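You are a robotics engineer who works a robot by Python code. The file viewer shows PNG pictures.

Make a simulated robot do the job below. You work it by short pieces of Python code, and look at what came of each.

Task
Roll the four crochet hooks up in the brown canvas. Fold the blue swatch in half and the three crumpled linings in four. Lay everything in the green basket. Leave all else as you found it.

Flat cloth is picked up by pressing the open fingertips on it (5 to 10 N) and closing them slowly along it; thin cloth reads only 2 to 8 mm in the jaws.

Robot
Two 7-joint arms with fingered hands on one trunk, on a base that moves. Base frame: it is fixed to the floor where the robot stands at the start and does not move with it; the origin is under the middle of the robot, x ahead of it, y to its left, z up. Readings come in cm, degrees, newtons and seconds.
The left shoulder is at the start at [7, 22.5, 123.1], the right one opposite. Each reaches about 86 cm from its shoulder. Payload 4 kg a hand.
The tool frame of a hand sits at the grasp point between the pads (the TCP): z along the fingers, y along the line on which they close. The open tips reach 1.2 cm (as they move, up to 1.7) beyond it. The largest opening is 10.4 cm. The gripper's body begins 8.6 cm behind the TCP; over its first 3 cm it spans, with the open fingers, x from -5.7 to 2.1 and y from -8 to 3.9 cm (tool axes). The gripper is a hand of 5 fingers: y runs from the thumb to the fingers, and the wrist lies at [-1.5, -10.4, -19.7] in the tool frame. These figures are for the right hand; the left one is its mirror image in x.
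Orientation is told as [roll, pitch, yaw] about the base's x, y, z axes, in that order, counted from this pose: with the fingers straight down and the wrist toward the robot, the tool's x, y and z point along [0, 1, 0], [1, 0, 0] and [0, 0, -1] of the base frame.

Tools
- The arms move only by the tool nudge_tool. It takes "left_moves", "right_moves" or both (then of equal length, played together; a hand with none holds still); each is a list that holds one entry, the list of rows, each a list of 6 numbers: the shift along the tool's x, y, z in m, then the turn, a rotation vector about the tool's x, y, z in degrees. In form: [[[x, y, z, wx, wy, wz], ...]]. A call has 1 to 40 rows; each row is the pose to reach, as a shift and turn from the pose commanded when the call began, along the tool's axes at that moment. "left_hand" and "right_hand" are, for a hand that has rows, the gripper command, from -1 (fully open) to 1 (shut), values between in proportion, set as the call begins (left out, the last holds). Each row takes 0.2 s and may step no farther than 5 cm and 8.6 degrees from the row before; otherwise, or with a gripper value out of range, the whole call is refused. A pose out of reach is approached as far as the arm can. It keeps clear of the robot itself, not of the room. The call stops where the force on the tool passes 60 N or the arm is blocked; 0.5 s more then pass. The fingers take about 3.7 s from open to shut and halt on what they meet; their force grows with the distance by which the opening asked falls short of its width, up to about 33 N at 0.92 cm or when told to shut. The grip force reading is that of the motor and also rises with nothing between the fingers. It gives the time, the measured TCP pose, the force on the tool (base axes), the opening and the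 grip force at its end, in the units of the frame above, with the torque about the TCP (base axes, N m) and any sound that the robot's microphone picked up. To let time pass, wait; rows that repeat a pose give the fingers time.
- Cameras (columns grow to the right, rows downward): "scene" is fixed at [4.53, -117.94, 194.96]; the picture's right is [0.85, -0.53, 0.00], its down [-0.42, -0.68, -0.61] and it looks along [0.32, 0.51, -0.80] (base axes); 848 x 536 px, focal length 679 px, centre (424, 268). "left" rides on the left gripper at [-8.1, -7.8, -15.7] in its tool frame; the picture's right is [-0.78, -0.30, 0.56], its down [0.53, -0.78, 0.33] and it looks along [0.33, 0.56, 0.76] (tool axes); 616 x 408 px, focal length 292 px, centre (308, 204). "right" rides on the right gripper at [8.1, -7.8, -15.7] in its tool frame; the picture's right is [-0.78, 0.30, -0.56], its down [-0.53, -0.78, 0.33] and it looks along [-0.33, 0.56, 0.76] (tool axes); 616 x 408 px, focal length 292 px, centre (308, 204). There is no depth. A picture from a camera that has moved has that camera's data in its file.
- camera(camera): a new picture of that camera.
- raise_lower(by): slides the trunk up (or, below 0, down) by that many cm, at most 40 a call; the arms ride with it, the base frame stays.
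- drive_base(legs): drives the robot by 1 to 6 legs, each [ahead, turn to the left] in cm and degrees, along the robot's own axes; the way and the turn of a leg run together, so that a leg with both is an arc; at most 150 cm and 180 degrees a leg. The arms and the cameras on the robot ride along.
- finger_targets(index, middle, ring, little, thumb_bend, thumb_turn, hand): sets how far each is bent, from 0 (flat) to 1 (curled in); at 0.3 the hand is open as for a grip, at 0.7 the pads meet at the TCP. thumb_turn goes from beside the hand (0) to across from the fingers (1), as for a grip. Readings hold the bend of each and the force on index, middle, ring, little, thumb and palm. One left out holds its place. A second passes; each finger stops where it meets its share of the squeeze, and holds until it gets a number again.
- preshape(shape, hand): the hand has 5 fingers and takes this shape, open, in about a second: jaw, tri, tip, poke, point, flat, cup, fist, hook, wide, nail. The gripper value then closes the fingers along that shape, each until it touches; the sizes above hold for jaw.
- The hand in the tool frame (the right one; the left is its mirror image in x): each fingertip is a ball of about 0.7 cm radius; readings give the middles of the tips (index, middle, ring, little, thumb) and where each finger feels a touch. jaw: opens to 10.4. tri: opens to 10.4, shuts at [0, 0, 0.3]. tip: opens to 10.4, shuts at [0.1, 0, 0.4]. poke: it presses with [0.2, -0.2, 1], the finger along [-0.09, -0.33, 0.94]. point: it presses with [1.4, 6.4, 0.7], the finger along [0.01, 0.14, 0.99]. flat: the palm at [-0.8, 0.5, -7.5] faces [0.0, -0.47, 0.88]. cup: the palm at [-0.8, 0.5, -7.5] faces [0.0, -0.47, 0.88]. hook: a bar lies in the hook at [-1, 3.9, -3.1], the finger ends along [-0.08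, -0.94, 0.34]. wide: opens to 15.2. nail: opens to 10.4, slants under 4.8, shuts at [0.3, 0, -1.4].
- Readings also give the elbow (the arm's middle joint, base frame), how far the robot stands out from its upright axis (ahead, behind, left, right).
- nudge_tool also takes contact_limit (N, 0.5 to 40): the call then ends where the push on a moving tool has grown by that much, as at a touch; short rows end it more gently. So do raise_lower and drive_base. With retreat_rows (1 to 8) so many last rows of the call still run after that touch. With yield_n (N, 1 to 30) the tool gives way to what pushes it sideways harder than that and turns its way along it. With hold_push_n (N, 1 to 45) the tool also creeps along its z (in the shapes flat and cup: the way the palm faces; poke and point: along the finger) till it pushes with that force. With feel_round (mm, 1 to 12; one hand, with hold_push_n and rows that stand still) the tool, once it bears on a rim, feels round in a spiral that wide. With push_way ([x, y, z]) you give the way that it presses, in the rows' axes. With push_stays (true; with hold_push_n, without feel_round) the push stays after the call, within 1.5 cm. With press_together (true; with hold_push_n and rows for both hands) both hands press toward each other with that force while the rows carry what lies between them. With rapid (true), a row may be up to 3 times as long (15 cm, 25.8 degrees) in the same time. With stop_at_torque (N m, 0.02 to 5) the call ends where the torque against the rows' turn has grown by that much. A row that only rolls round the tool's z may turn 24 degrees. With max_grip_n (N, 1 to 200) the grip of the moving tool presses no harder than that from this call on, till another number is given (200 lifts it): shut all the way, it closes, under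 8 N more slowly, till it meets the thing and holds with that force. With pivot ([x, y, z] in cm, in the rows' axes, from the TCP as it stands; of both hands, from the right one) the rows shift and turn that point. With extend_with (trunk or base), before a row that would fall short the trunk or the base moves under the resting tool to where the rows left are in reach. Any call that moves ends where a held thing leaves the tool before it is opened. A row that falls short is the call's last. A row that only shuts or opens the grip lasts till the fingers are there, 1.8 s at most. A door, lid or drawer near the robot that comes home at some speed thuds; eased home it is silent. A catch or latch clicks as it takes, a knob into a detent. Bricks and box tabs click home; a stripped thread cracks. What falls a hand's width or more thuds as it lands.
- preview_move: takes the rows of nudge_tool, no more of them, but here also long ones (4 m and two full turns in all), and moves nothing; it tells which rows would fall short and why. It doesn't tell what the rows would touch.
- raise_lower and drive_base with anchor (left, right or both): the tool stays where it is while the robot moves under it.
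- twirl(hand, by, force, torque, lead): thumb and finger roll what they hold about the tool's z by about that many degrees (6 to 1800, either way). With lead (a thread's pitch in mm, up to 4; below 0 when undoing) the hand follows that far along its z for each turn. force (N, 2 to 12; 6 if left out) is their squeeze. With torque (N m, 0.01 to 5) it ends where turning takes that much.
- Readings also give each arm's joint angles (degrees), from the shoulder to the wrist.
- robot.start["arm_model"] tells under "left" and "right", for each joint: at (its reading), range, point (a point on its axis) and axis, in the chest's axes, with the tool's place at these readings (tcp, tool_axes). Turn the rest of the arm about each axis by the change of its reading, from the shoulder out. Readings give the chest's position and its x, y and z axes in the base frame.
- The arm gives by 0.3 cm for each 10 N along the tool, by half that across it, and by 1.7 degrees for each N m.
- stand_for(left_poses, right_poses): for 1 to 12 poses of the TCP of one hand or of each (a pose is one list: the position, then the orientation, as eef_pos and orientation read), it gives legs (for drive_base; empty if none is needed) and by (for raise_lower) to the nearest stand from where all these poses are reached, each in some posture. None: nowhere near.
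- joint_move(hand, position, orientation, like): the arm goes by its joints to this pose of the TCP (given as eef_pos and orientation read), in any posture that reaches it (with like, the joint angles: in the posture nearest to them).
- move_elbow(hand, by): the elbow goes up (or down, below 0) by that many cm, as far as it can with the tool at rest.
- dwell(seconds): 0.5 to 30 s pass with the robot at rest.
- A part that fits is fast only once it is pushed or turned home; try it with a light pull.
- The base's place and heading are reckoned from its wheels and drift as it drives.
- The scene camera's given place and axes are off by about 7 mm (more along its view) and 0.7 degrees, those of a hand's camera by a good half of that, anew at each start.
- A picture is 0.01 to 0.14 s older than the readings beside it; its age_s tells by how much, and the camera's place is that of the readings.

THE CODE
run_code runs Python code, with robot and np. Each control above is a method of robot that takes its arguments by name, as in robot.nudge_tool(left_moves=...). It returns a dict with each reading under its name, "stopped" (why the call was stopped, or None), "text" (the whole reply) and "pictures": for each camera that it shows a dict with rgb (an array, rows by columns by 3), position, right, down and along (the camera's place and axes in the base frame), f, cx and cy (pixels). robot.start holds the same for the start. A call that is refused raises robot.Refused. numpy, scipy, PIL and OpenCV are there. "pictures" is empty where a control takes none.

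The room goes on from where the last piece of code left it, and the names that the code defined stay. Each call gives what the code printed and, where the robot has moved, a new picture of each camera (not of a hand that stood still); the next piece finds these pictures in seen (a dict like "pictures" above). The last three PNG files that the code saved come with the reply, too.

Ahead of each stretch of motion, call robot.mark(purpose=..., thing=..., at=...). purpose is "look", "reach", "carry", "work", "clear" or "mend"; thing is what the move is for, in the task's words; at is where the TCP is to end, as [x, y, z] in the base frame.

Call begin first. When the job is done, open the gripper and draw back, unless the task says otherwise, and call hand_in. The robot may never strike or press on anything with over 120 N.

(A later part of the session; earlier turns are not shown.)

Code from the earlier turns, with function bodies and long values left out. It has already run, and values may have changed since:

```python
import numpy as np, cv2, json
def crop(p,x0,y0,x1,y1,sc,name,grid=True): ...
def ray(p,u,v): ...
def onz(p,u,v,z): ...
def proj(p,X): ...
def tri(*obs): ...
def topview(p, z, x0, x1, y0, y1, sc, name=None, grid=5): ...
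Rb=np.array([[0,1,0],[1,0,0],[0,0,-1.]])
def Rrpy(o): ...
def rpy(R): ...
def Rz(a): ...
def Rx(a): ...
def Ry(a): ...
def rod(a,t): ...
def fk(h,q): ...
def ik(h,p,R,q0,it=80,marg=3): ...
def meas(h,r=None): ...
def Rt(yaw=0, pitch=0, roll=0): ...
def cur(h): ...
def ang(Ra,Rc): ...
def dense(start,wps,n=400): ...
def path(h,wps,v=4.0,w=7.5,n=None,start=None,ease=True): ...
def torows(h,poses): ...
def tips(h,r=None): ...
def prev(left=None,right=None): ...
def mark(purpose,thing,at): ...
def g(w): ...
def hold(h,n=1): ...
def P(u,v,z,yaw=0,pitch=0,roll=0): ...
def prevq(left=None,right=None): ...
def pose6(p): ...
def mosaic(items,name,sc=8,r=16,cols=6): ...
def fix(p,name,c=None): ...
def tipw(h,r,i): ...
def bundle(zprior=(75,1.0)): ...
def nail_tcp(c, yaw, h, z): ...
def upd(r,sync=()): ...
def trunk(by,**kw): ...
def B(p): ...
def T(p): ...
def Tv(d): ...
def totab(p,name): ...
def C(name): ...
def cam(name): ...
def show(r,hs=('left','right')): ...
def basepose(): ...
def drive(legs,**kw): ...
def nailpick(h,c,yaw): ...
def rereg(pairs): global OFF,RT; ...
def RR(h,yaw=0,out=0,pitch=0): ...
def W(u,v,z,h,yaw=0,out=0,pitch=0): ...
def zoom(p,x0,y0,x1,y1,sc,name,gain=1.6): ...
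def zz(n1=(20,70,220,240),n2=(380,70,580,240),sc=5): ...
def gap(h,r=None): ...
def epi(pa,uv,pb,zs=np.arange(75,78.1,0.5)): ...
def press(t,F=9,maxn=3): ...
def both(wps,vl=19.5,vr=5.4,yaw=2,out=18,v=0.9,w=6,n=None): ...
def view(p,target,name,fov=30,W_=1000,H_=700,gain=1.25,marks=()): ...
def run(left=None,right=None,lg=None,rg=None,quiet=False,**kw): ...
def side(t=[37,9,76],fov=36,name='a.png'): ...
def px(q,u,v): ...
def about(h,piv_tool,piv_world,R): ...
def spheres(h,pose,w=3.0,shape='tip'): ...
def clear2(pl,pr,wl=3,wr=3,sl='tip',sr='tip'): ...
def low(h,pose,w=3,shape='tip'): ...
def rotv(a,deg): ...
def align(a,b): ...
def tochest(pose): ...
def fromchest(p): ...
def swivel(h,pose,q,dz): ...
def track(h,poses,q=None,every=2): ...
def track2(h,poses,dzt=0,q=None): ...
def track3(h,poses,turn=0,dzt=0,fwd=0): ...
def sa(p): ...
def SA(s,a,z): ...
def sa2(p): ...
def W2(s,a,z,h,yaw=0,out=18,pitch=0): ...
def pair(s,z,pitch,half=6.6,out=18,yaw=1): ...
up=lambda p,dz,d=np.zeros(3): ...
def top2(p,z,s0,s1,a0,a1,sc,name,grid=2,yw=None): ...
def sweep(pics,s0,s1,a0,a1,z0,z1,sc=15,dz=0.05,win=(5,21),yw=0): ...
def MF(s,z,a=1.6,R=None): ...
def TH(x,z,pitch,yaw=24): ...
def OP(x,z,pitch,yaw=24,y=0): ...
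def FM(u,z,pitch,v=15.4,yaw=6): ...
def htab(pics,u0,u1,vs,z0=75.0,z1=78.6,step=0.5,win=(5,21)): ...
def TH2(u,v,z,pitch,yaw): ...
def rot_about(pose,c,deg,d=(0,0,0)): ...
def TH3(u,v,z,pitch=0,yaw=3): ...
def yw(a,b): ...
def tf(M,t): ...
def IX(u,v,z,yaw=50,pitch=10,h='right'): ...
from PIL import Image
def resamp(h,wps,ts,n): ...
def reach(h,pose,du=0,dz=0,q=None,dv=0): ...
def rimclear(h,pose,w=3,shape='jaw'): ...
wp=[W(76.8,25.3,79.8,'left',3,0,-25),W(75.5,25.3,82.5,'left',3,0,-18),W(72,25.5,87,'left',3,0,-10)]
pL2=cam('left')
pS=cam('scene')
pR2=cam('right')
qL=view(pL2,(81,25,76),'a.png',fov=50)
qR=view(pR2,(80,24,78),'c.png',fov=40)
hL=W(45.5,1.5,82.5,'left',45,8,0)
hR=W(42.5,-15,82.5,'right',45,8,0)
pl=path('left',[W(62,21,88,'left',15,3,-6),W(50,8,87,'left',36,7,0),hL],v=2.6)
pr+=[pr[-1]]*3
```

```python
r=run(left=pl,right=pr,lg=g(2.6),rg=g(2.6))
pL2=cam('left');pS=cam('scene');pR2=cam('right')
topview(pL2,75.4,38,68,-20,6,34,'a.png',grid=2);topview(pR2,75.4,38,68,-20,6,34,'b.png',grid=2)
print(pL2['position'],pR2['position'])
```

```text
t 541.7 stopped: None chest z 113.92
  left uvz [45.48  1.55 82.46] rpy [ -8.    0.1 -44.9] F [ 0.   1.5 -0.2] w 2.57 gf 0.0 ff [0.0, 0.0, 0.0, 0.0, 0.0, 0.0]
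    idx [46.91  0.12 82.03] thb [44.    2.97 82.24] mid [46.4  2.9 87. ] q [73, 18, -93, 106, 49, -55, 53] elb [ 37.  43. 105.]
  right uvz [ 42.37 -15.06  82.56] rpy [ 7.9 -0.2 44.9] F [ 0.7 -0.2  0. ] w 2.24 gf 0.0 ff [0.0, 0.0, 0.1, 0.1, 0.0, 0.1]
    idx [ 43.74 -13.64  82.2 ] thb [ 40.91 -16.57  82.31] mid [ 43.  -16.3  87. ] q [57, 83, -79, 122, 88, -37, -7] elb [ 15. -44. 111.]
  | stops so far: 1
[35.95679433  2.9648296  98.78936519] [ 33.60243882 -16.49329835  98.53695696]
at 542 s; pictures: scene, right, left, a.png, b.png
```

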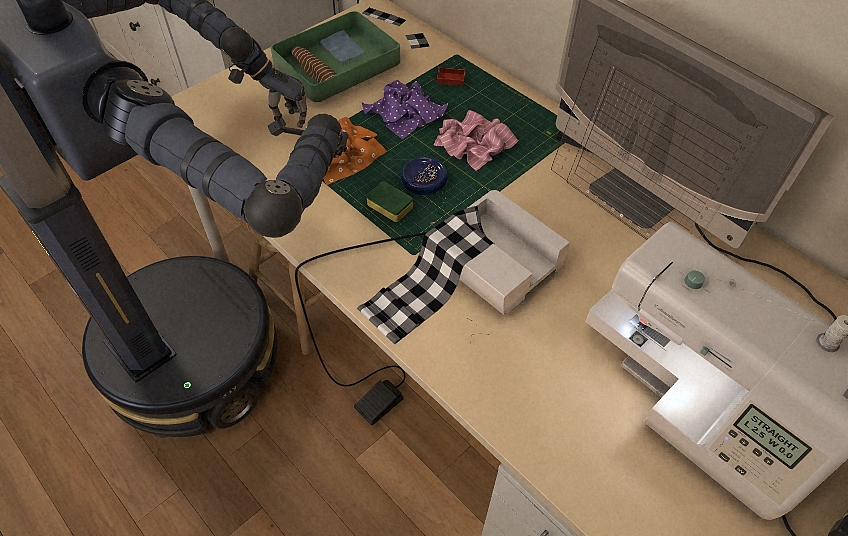

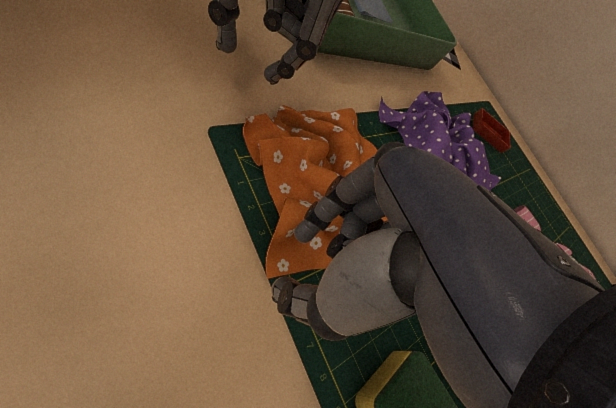

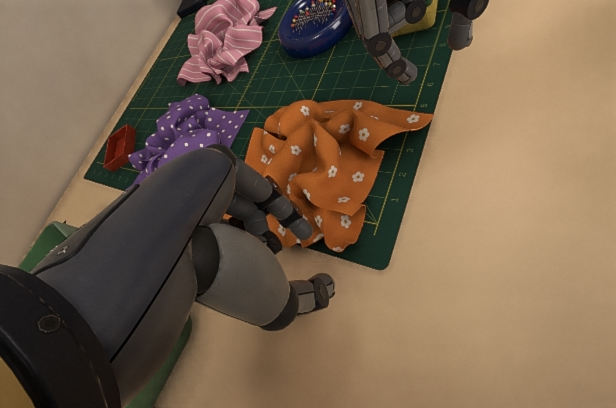

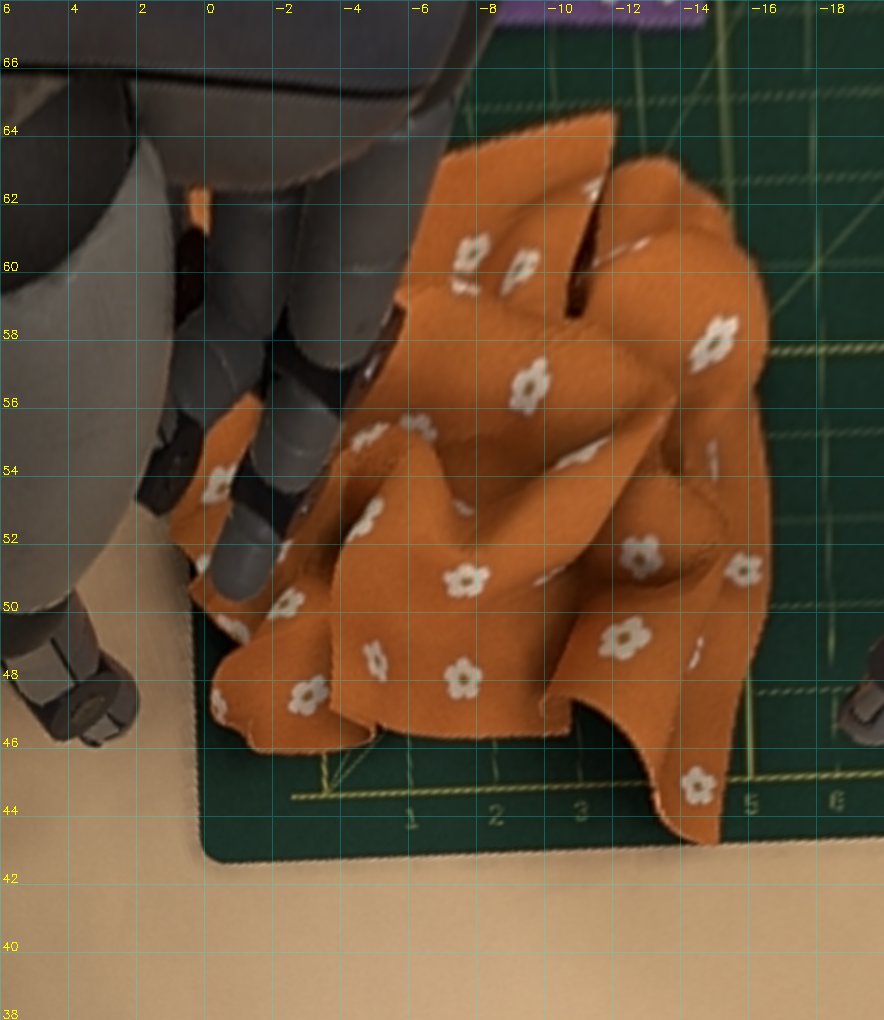

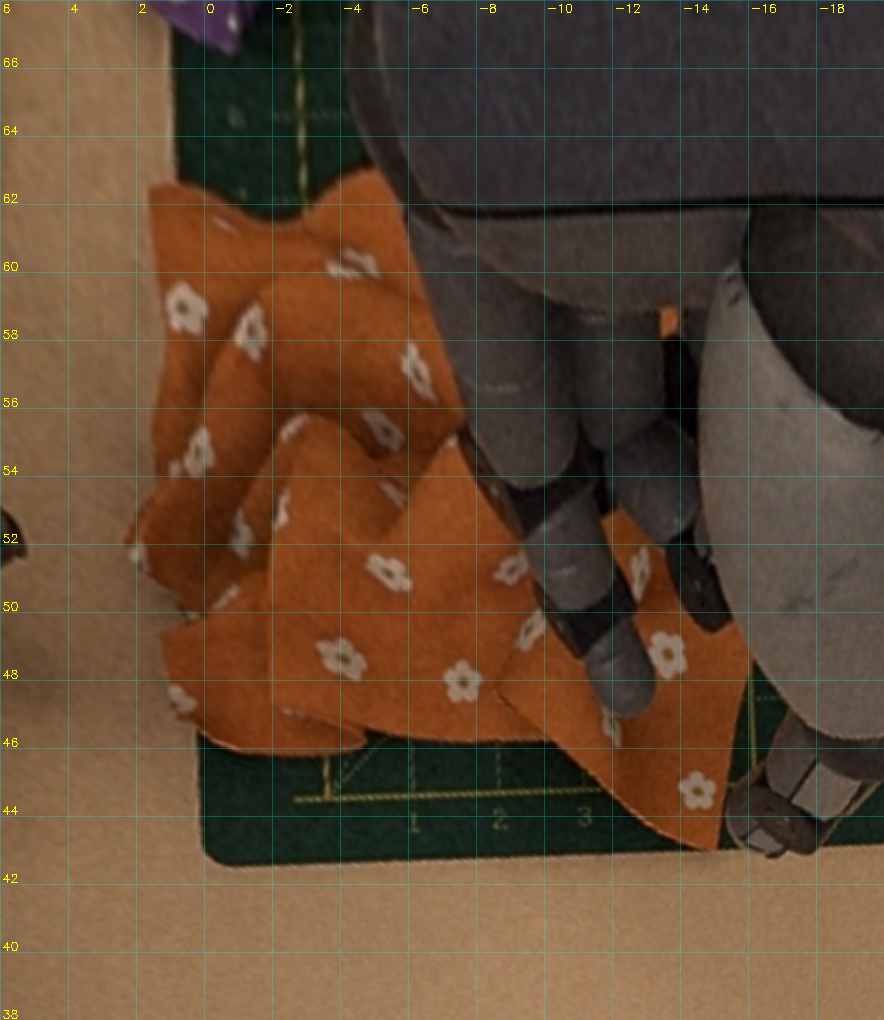

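```python
qL=view(pL2,(47,-2,76),'a.png',fov=28);qR=view(pR2,(47,-2,76),'b.png',fov=24)
qL2=view(pL2,(45,-13,76),'c.png',fov=24)
htab([pL2,pR2],43,52,[1,0,-1,-2,-3,-4,-5,-7,-9,-11,-12,-13,-14,-15],z0=75.2,z1=79.5,win=(13,13))
```

```text
u        1.0    0.0   -1.0   -2.0   -3.0   -4.0   -5.0   -7.0   -9.0  -11.0  -12.0  -13.0  -14.0  -15.0
 52.0      -      -      -      -      -      -      -      -      -      -      -      -      -      -
 51.5      -      -      -  77.20      -  78.15      -      -      -      -      -      -      -      -
 51.0      -      -      -      -      -  79.10      -      -      -      -      -      -      -      -
 50.5  76.20  78.15      -      -  79.40      -      -      -      -      -      -      -      -      -
 50.0  75.30  77.50      -      -      -      -      -  78.40      -      -  75.25      -      -      -
 49.5  75.95      -      -      -  77.50      -      -  78.65      -      -      -      -      -      -
 49.0      -      -      -      -      -      -      -  77.50      -      -      -      -  78.55      -
 48.5  75.80      -      -      -      -      -  76.45  75.40  76.60      -      -      -      -      -
 48.0  76.50      -      -      -  77.50  76.90      -  75.40      -      -      -      -      -      -
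 47.5      -      -      -      -  77.45  76.90      -  75.45      -  78.50      -      -      -      -
 47.0      -      -  75.95      -      -      -      -      -      -      -      -      -      -      -
 46.5      -      -      -      -      -      -  76.10  75.20      -      -      -      -      -      -
 46.0      -  75.40      -  75.20  75.30  75.25      -      -      -      -      -      -      -      -
 45.5      -  75.35      -  75.55  75.40      -  77.75      -      -      -      -      -  75.25      -
 45.0      -  75.35      -      -      -      -      -      -      -      -      -      -      -  75.35
 44.5      -  75.35      -      -      -      -      -      -      -      -      -      -  75.50  75.40
 44.0      -  75.35      -      -      -      -      -      -      -      -      -      -      -      -
 43.5      -  75.35      -      -      -      -      -      -      -      -      -      -      -      -
 43.0      -  75.35  75.20  75.20  75.20  75.20  75.20  75.20      -      -      -      -      -      -
at 542 s; pictures: a.png, b.png, c.png
```

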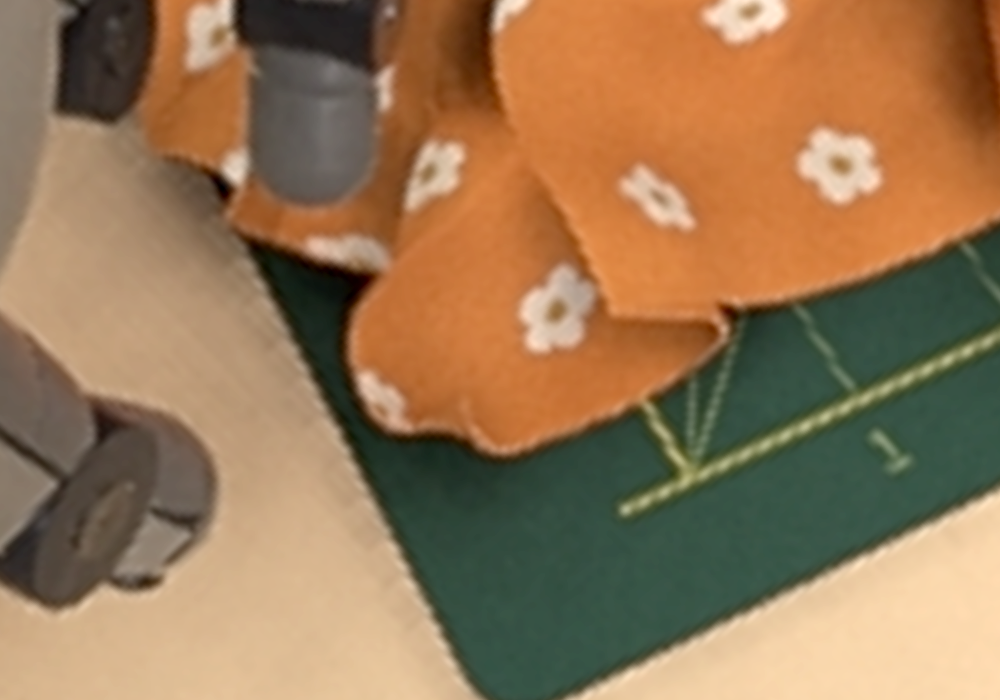

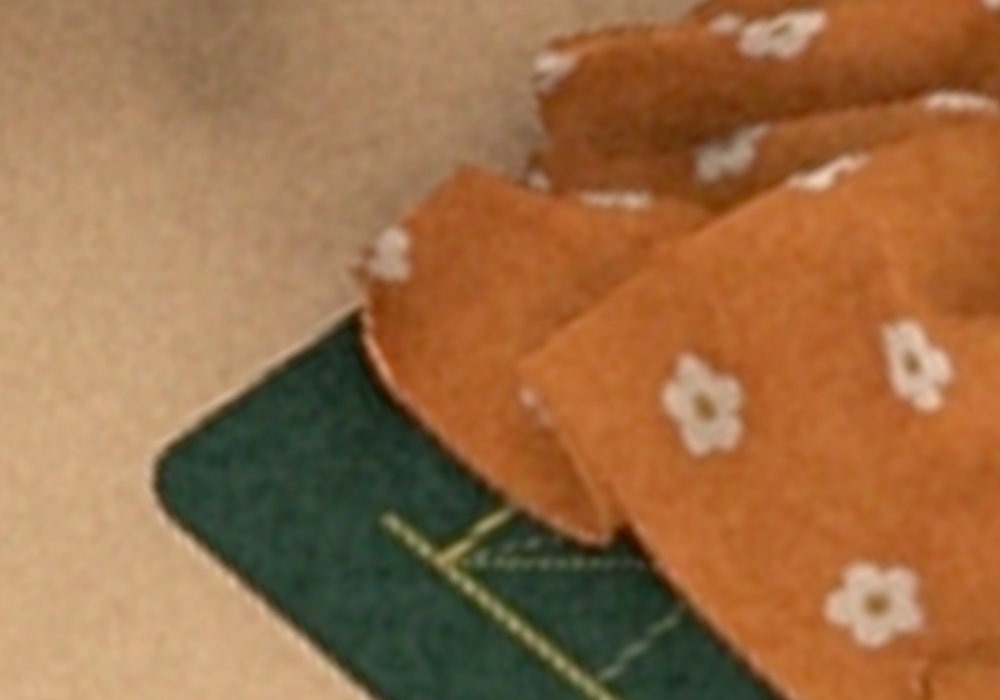

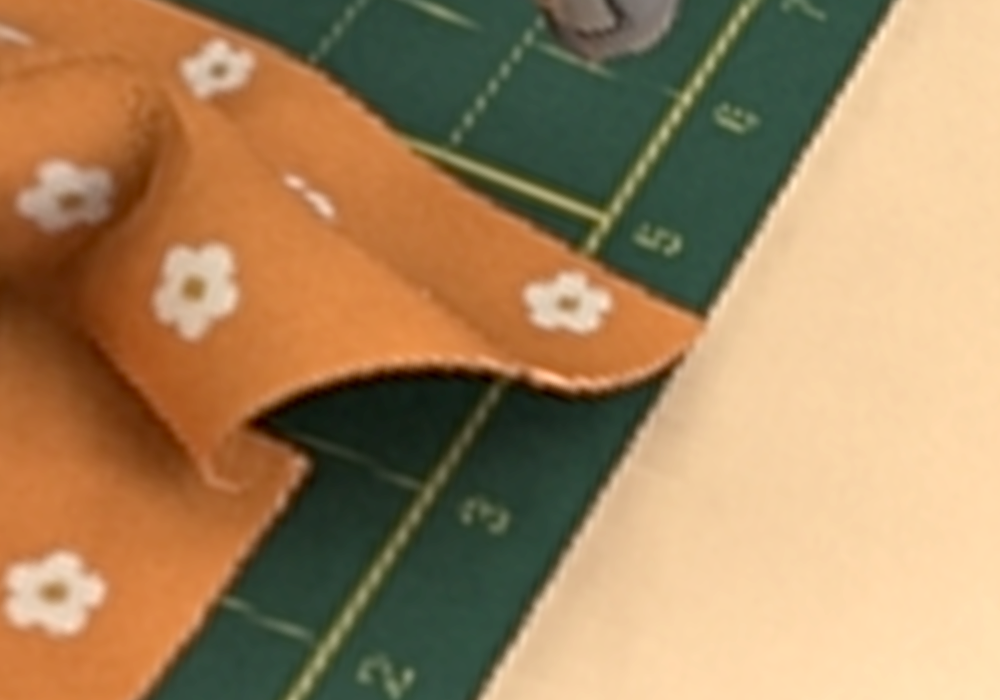

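```python
print('tip',tri((qL,465,400),(qR,357,270)),'flower',tri((qL,382,400),(qR,392,253)),'apex',tri((qL,357,300),(qR,465,168)),'flower2',tri((qL,558,308),(qR,535,405)),'pleat',tri((qL,725,330),(qR,603,542)))
# epipolar lines of some left-picture points in the right picture
im=qR['rgb'].copy()
for k,(x,y) in enumerate([(500,452),(465,400),(440,432),(400,434),(352,340),(600,425)]):
    pts=[proj(qR,onz(qL,x,y,z)) for z in (75.4,76,76.5,77,77.5,78)]
    for j,p in enumerate(pts):cv2.circle(im,(int(p[0]),int(p[1])),3,[(255,0,0),(0,255,0),(0,0,255),(255,255,0),(0,255,255),(255,0,255)][k],-1 if j else 1)
Image.fromarray(im).save('a.png')
print(onz(qL,500,452,75.6),onz(qL,465,400,76.5))
```

```text
tip (array([45.66, -0.97, 77.72]), [0.07, 0.07]) flower (array([46.69, -0.25, 76.63]), [0.03, 0.03]) apex (array([47.77, -0.4 , 77.46]), [0.11, 0.11]) flower2 (array([47.  , -2.9 , 75.97]), [0.24, 0.24]) pleat (array([46.13, -4.87, 75.65]), [0.09, 0.09])
[45.85070444 -1.48329708 75.6       ] [46.29453407 -1.20616574 76.5       ]
at 542 s; pictures: a.png
```

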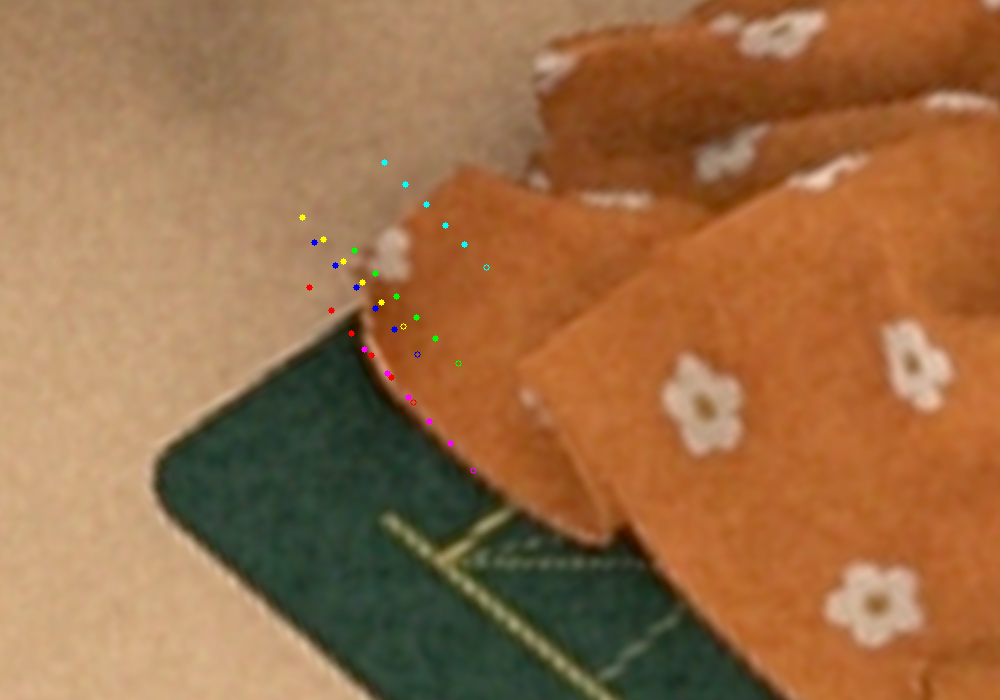

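```python
tL=W(46.1,-0.95,76.72,'left',45,8,0);tR=W(43.8,-14.8,76.42,'right',25,8,0);tR=(tR[0],Rz(25)@Ry(-5)@Rx(8)@Rb)
mark('reach','orange lining: near corners',tL[0])
pl=path('left',[up(tL,2.5),tL],n=9);pr=path('right',[up(tR,2.5),up(tR,0.1)],n=9)
print(min(clear2(a,b,3,3)[0] for a,b in zip(pl,pr)))
r=run(left=pl,right=pr,lg=g(2.0),rg=g(2.0))
r=run(left=hold('left',9),lg=1,max_grip_n=7.9)
r=press({'right':tR},6)
c=cur('right');y=c[1][:,1].copy();y[2]=0;y/=np.linalg.norm(y)
r=run(right=[(c[0]-y*0.95*min(1,(i+1)/7),c[1]) for i in range(12)],rg=1,max_grip_n=7.9,hold_push_n=5)
print(gap('left'),gap('right'))
pL2=cam('left');pR2=cam('right')
qR=view(pR2,(46,-2,76),'a.png',fov=35);qL=view(pL2,(44,-14,76),'b.png',fov=35)
```

```text
7.7
t 543.9 stopped: None chest z 113.99
  left uvz [46.13 -0.89 76.72] rpy [ -7.9   0.  -44.9] F [1.2 0.8 0.3] w 1.87 gf 0.1 ff [0.0, 0.0, 0.1, 0.1, 0.0, 0.0]
    idx [47.23 -2.12 76.33] thb [44.8   0.3  76.33] mid [47.   0.5 81.1] q [68, 13, -96, 96, 44, -50, 52] elb [ 37.  40. 101.]
  right uvz [ 43.61 -14.8   76.62] rpy [ 8.1 -4.9 25. ] F [ 0.7 -0.6  0.5] w 2.07 gf 0.0 ff [0.1, 0.1, 0.1, 0.0, 0.1, 0.0]
    idx [ 45.14 -14.05  76.34] thb [ 41.94 -15.55  76.13] mid [ 43.5 -16.6  81.1] q [45, 80, -81, 122, 39, -25, 45] elb [ 15. -44. 109.]
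  | stops so far: 1
t 547.2 stopped: None chest z 113.98
  left uvz [46.13 -0.9  76.74] rpy [ -8.    0.  -44.9] F [1.2 0.9 0.5] w 0.0 gf 7.4 ff [0.0, 0.1, 0.1, 0.0, 0.1, 0.0]
    idx [46.24 -1.44 76.43] thb [45.66 -0.42 76.18] mid [47.3  0.4 82.4] q [68, 13, -96, 96, 44, -50, 52] elb [ 37.  40. 101.]
  | stops so far: 1
t 548.2 stopped: None chest z 113.99
  right uvz [ 43.8  -14.75  76.35] rpy [ 8.1 -4.8 25. ] F [-1.  -0.7  5.2] w 2.09 gf 0.1 ff [0.0, 0.1, 0.0, 0.0, 4.6, 0.0]
    idx [ 45.33 -14.01  76.07] thb [ 42.14 -15.51  75.86] mid [ 43.7 -16.5  80.8] q [45, 80, -81, 122, 39, -25, 45] elb [ 15. -44. 109.]
  | right_touch: [-, -, -, -, [-0.61, -1.97, 1.12]] | stops so far: 1
t 551.1 stopped: None chest z 113.99
  right uvz [ 43.03 -15.12  76.31] rpy [ 8.1 -5.3 25. ] F [1.6 1.2 4.5] w 0.0 gf 7.6 ff [0.0, 0.1, 0.1, 0.0, 0.0, 0.1]
    idx [ 43.34 -14.69  75.98] thb [ 42.61 -15.21  75.82] mid [ 43.  -17.   81.9] q [44, 81, -81, 123, 37, -24, 46] elb [ 15. -44. 109.]
  | stops so far: 1
1.2 0.91
at 551 s; pictures: scene, right, left, a.png, b.png
```

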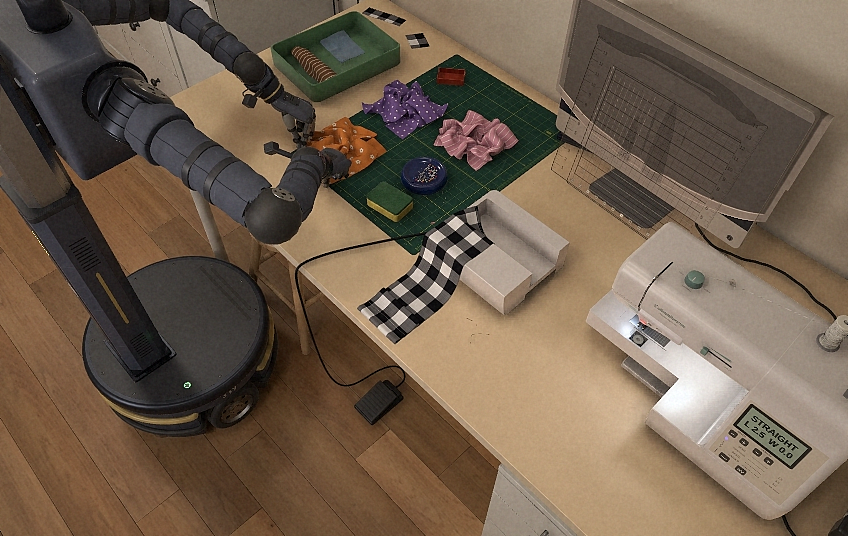

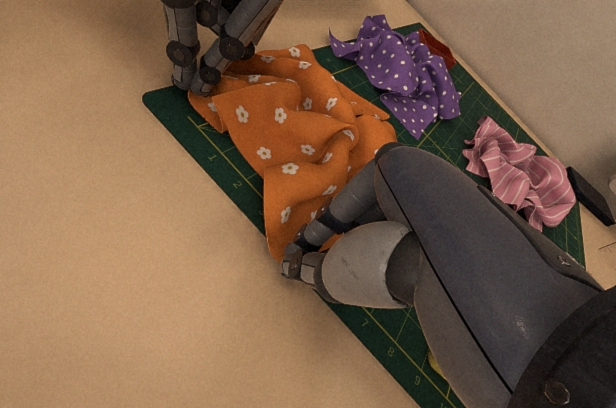

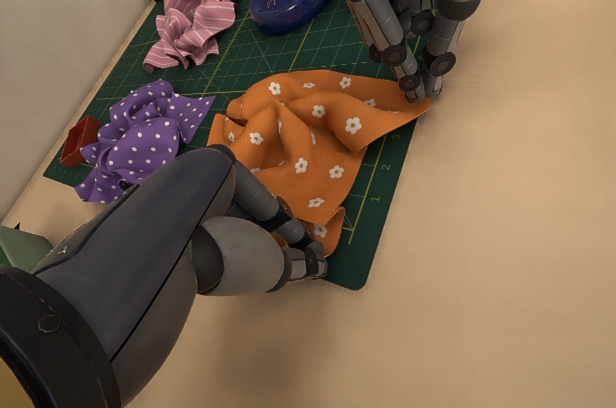

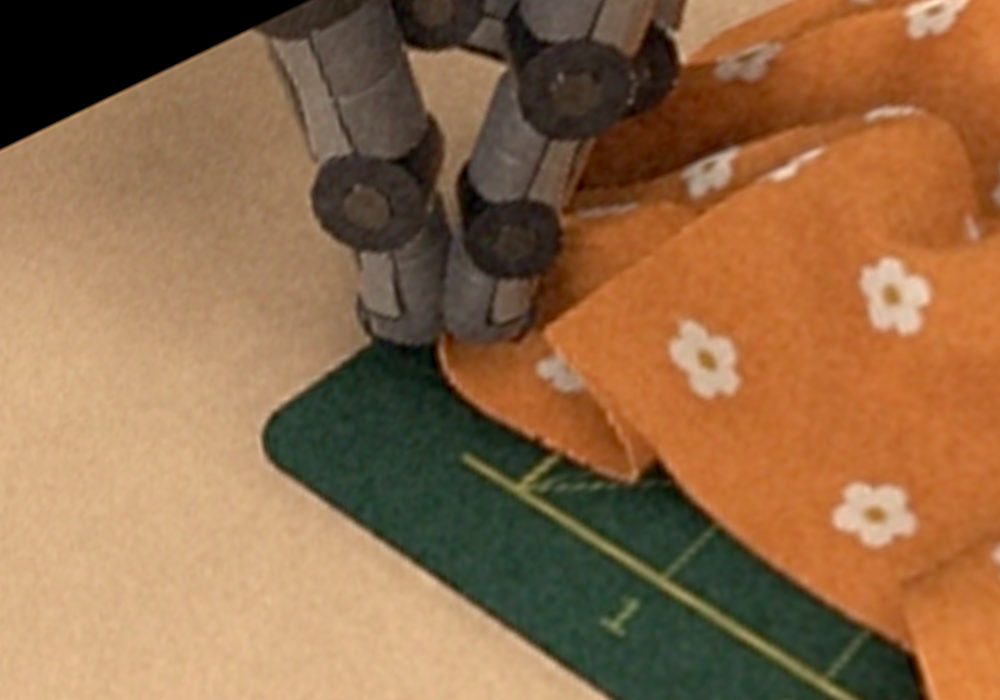

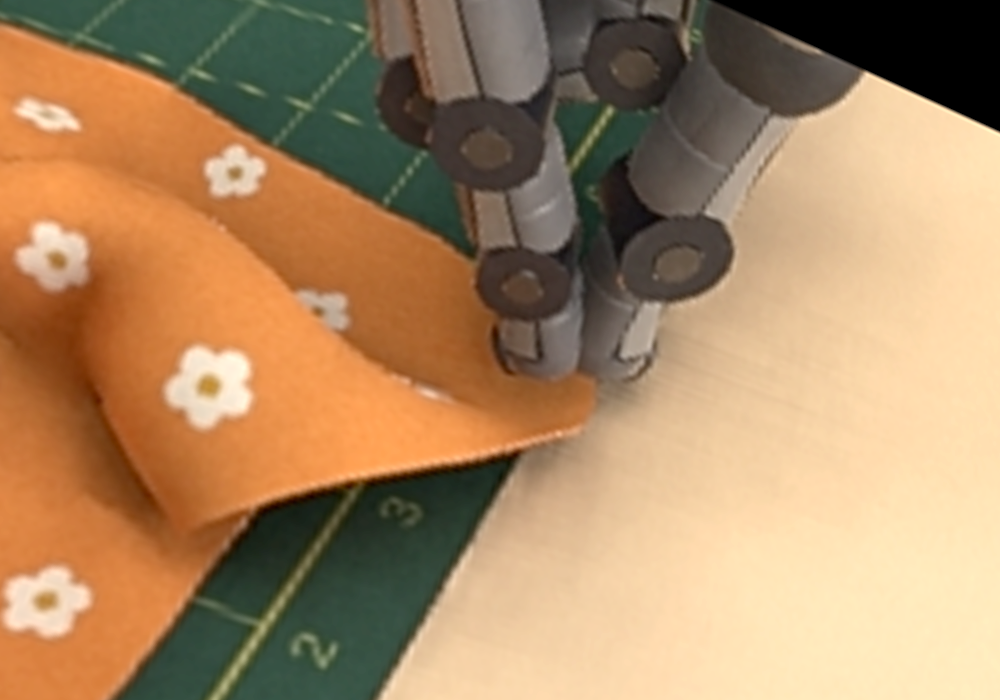

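```python
mL=W(46,1.0,83,'left',45,8,0);mR=W(44,-13.5,83,'right',38,4,0)
mark('work','orange lining: spread out',mL[0])
pl=hold('left',1)+path('left',[up(cur('left'),2),mL],n=8);pr=hold('right',1)+path('right',[up(cur('right'),2),mR],n=8)
r=run(left=pl,right=pr,lg=1,rg=1,max_grip_n=11)
print(gap('left'),gap('right'))
pL2=cam('left');pR2=cam('right')
qR=view(pR2,(46,-2,80),'a.png',fov=50);qL=view(pL2,(45,-11,80),'b.png',fov=50)
```

```text
t 553.4 stopped: None chest z 113.91
  left uvz [46.    1.09 83.  ] rpy [ -7.9   0.  -44.9] F [-0.1  2.   0.3] w 0.0 gf 11.6 ff [0.1, 0.0, 0.0, 0.0, 0.0, 0.0]
    idx [46.11  0.55 82.69] thb [45.73  1.65 82.58] mid [47.1  2.4 88.6] q [74, 17, -93, 104, 50, -55, 52] elb [ 38.  42. 105.]
  right uvz [ 44.06 -13.52  82.92] rpy [ 4.   0.1 38.1] F [-0.7 -0.6  0.2] w 0.0 gf 2.9 ff [0.1, 0.0, 0.0, 0.0, 0.0, 0.0]
    idx [ 44.04 -13.15  82.5 ] thb [ 43.44 -14.12  82.47] mid [ 44.4 -14.7  87.8] q [56, 80, -77, 125, 68, -40, 14] elb [ 16. -44. 110.]
  | stops so far: 1
1.17 1.14
at 554 s; pictures: scene, right, left, a.png, b.png
```

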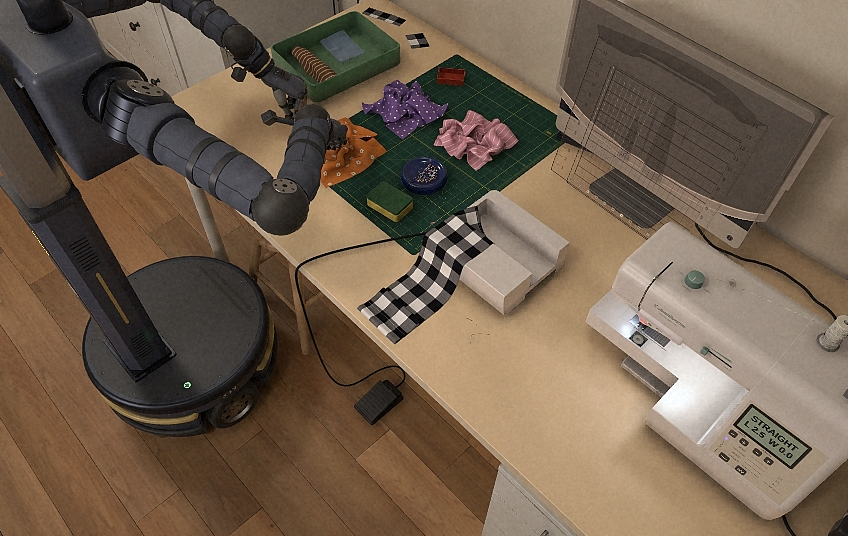

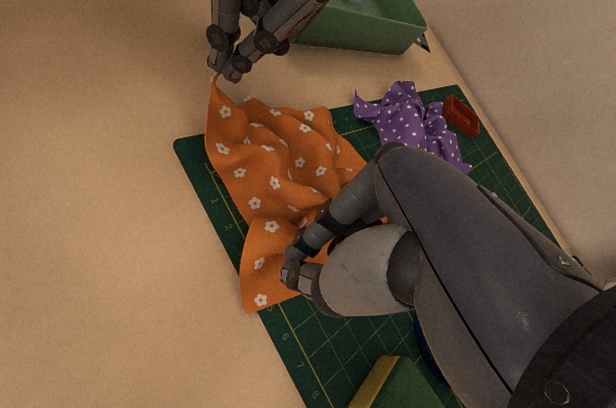

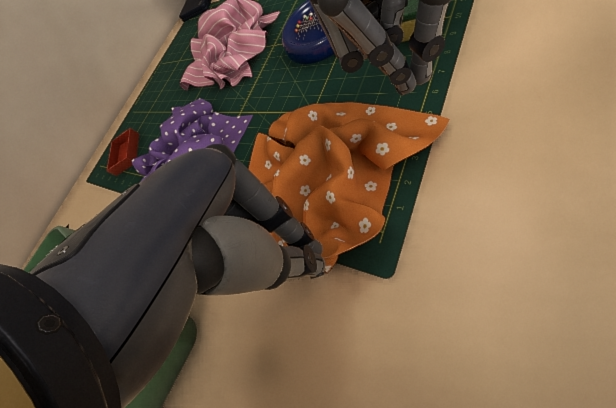

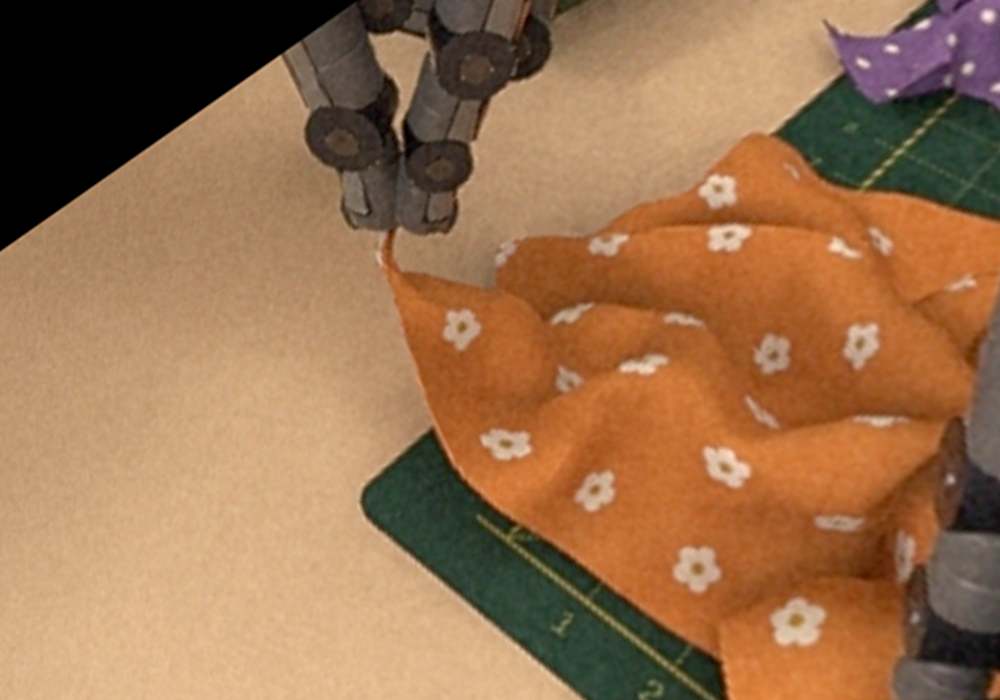

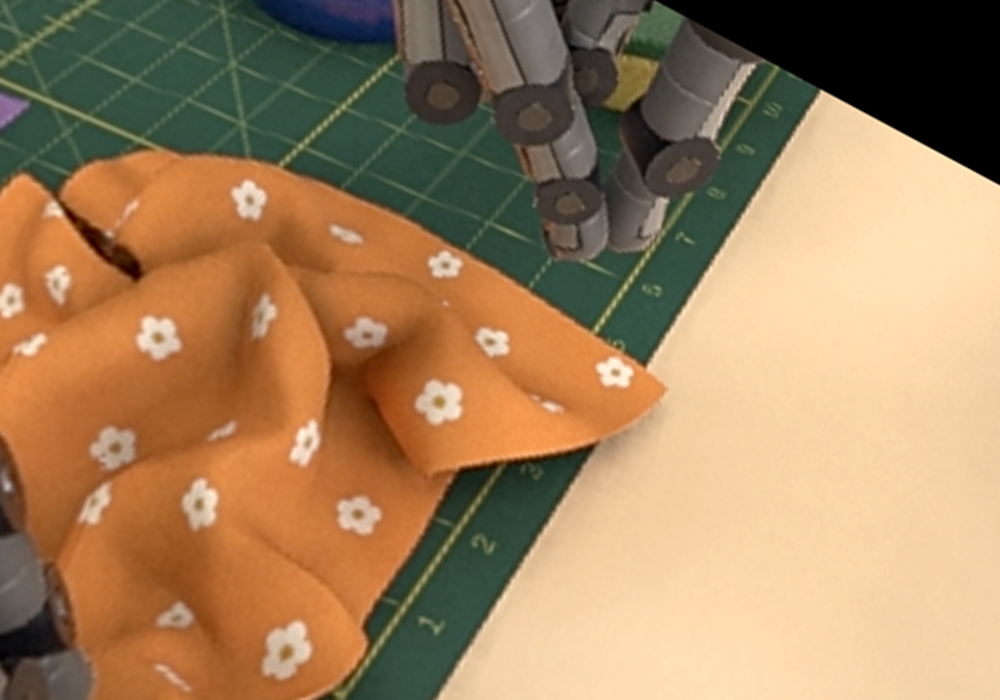

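```python
def epi(qa,pts,qb,name,zs=(75.4,76,76.5,77,77.5,78)):
    im=qb['rgb'].copy();cols=[(255,0,0),(0,255,0),(0,0,255),(255,255,0),(0,255,255),(255,0,255),(255,255,255)]
    for k,(x,y) in enumerate(pts):
        for j,z in enumerate(zs):
            p=proj(qb,onz(qa,x,y,z));cv2.circle(im,(int(p[0]),int(p[1])),3,cols[k%7],-1 if j else 1)
    Image.fromarray(im).save(name)
qL=view(pL2,(44,-13,76),'a.png',fov=22);qR=view(pR2,(44,-13,76),'b.png',fov=28)
pS=cam('scene');zoom(pS,305,150,365,200,14,'c.png')
```

```text
at 556 s; pictures: a.png, b.png, c.png
```

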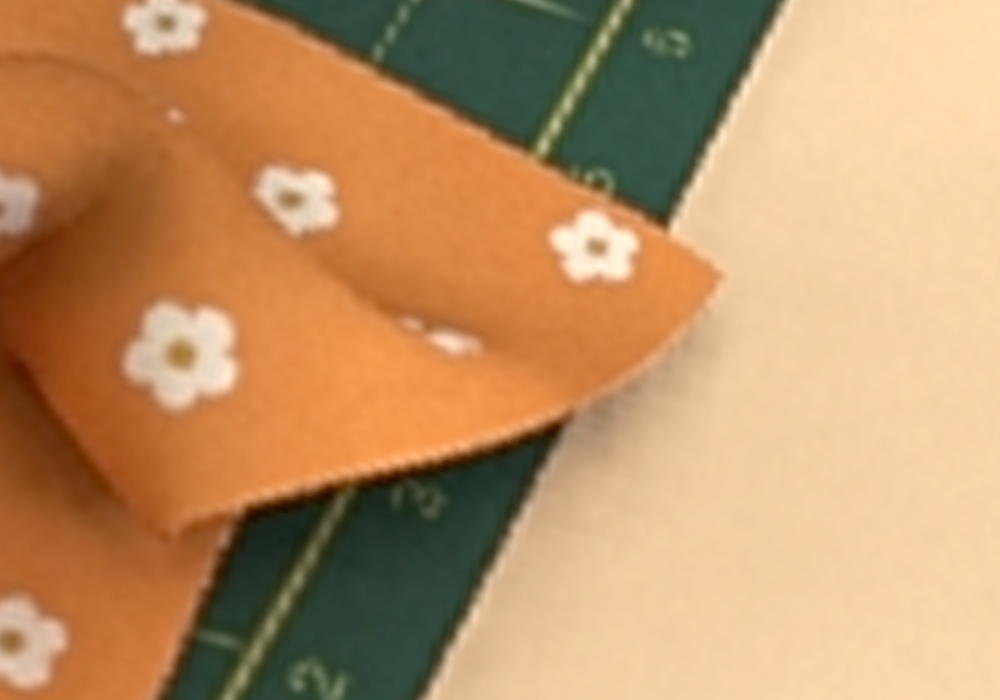

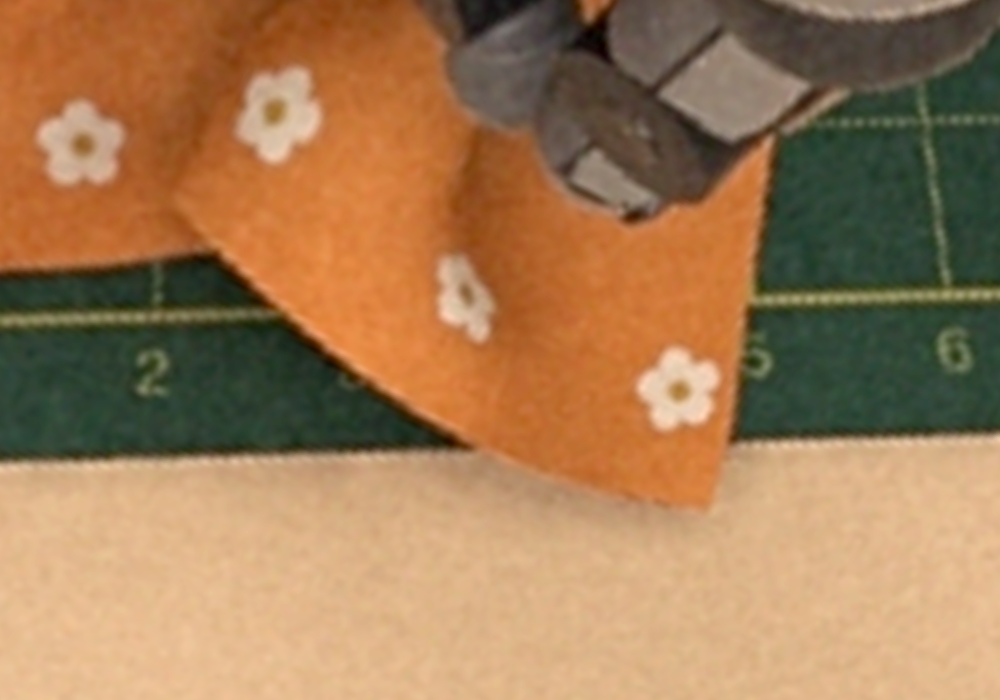

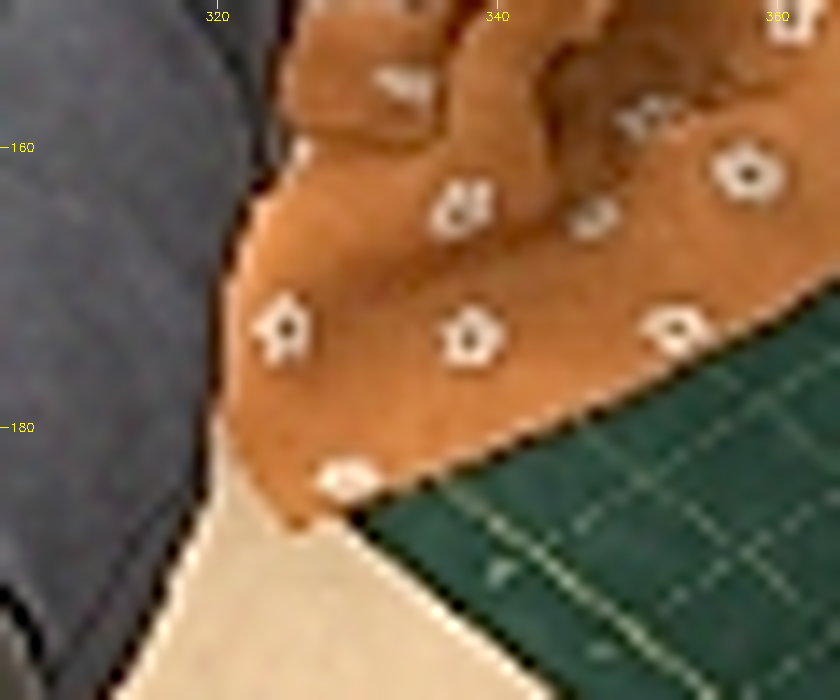

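```python
def curve3d(qa,pa,qb,pb,z0=74.9,z1=110):
    """points pa on a curve in picture a; the same curve as polyline pb in picture b"""
    pb=np.array(pb,float);D=np.concatenate([np.linspace(pb[i],pb[i+1],30) for i in range(len(pb)-1)]);out=[]
    for x,y in pa:
        best=min((tri((qa,x,y),(qb,*d)) for d in D),key=lambda t:t[1][0]);out.append(best)
    return out
print('corner',tri((qL,722,274),(qR,712,511)),'fl1',tri((qL,596,246),(qR,678,390)),'fl2',tri((qL,440,336),(qR,466,295)),'fl3',tri((qL,181,354),(qR,275,112)),'apex',tri((qL,172,532),(qR,178,205)))
for o in curve3d(qR,[(620,497),(540,475),(470,442),(400,403),(300,330)],qL,[(722,274),(680,335),(630,372),(570,405),(450,447),(340,480),(240,510),(172,532)]):print(o)
```

```text
corner (array([ 42.27, -15.6 ,  75.3 ]), [0.08, 0.08]) fl1 (array([ 43.76, -15.21,  75.47]), [0.06, 0.06]) fl2 (array([ 44.54, -12.59,  76.44]), [0.0, 0.0]) fl3 (array([ 46.36, -10.33,  77.73]), [0.04, 0.04]) apex (array([45.82, -9.03, 76.44]), [0.08, 0.08])
(array([ 42.34, -14.46,  75.49]), [0.04, 0.04])
(array([ 41.66, -13.44,  78.11]), [0.0, 0.0])
(array([ 42.59, -12.66,  76.59]), [0.0, 0.0])
(array([ 42.99, -11.84,  76.8 ]), [0.0, 0.0])
(array([ 43.76, -10.68,  77.14]), [0.01, 0.01])
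at 556 s; pictures: none, as the robot has not moved
```

```python
Rr_=Rt(-15,-16)
def TH(u,v,z,R,w): return about('right',(0,-(w/2+0.7),0.35),(u,v,z),R)
s0=TH(40.9,-12.2,75.95,Rr_,2.4);s1=TH(42.5,-12.55,75.95,Rr_,2.4);s2=TH(43.05,-12.7,76.2,Rr_,2.4);s3=TH(43.05,-12.7,76.2,Rr_,0)
pr=path('right',[(np.array([43,-13,81]),Rt(5,-9)),up(s0,1.5),s0,s1,s2],v=1.2,w=7)
print(len(pr),[clear2(cur('left'),b,0,3)[0] for b in pr],low('right',s0,2.4),s2[0],s3[0]);track('right',pr,every=4)
```

```text
14 [8.1, 8.3, 7.6, 6.5, 5.4, 4.5, 3.8, 3.4, 3.6, 4.4, 5.4, 5.2, 5.1, 4.9] 75.05 [ 44.72097841 -13.14773732  77.06015257] [ 43.60676941 -12.84918591  76.72938774]
0 [ 56  80 -77 127  65 -40  19] err 0.0 elb(chest) [ 14. -55.  -4.] wr [ 35. -34. -11.]
4 [ 46  78 -77 137  21 -52  69] err 0.0 elb(chest) [ 14. -54.  -6.] wr [ 30. -29. -14.]
8 [ 36  65 -79 138  -6 -84  95] err 0.0 elb(chest) [ 17. -51. -13.] wr [ 26. -22. -18.]
12 [ 35  61 -79 133  -8 -84  98] err 0.0 elb(chest) [ 17. -50. -14.] wr [ 28. -22. -21.]
13 [ 35  61 -79 133  -8 -83  98] err 0.0 elb(chest) [ 17. -51. -14.] wr [ 28. -22. -21.]
at 556 s; pictures: none, as the robot has not moved
```

```python
mark('mend','orange lining: near right corner',s3[0])
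r=run(right=pr,rg=g(2.4))
pL2=cam('left');qL=view(pL2,(44,-13,76),'a.png',fov=30)
r=run(right=[(s2[0]+(s3[0]-s2[0])*min(1,(i+1)/8),Rr_) for i in range(12)],rg=1,max_grip_n=7.9)
print(gap('left'),gap('right'))
pL2=cam('left');pR2=cam('right');qL=view(pL2,(44,-13,76),'b.png',fov=30)
```

```text
t 559.2 stopped: None chest z 113.92
  right uvz [ 44.74 -13.17  76.93] rpy [ -0.1 -16.  -14.9] F [-0.1  0.6  1. ] w 2.31 gf 0.0 ff [0.0, 0.0, 0.1, 0.0, 0.7, 0.1]
    idx [ 46.68 -13.62  77.1 ] thb [ 42.91 -12.65  76.06] mid [ 42.9 -13.7  81.3] q [35, 61, -78, 132, -8, -83, 97] elb [ 20. -39. 100.]
  | right_touch: [-, -, -, -, [0.38, -2.31, 1.24]] | stops so far: 1
t 561.8 stopped: None chest z 113.92
  right uvz [ 43.66 -12.85  76.66] rpy [ -0.1 -16.  -14.9] F [-0.1  1.2  0.1] w 0.0 gf 8.0 ff [0.1, 0.0, 0.0, 0.0, 0.0, 0.0]
    idx [ 43.47 -12.55  76.34] thb [ 42.52 -12.63  76.14] mid [ 41.6 -13.1  82.2] q [33, 61, -79, 133, -10, -85, 98] elb [ 19. -39.  99.]
  | stops so far: 1
1.12 0.98
at 562 s; pictures: scene, right, a.png, b.png
```

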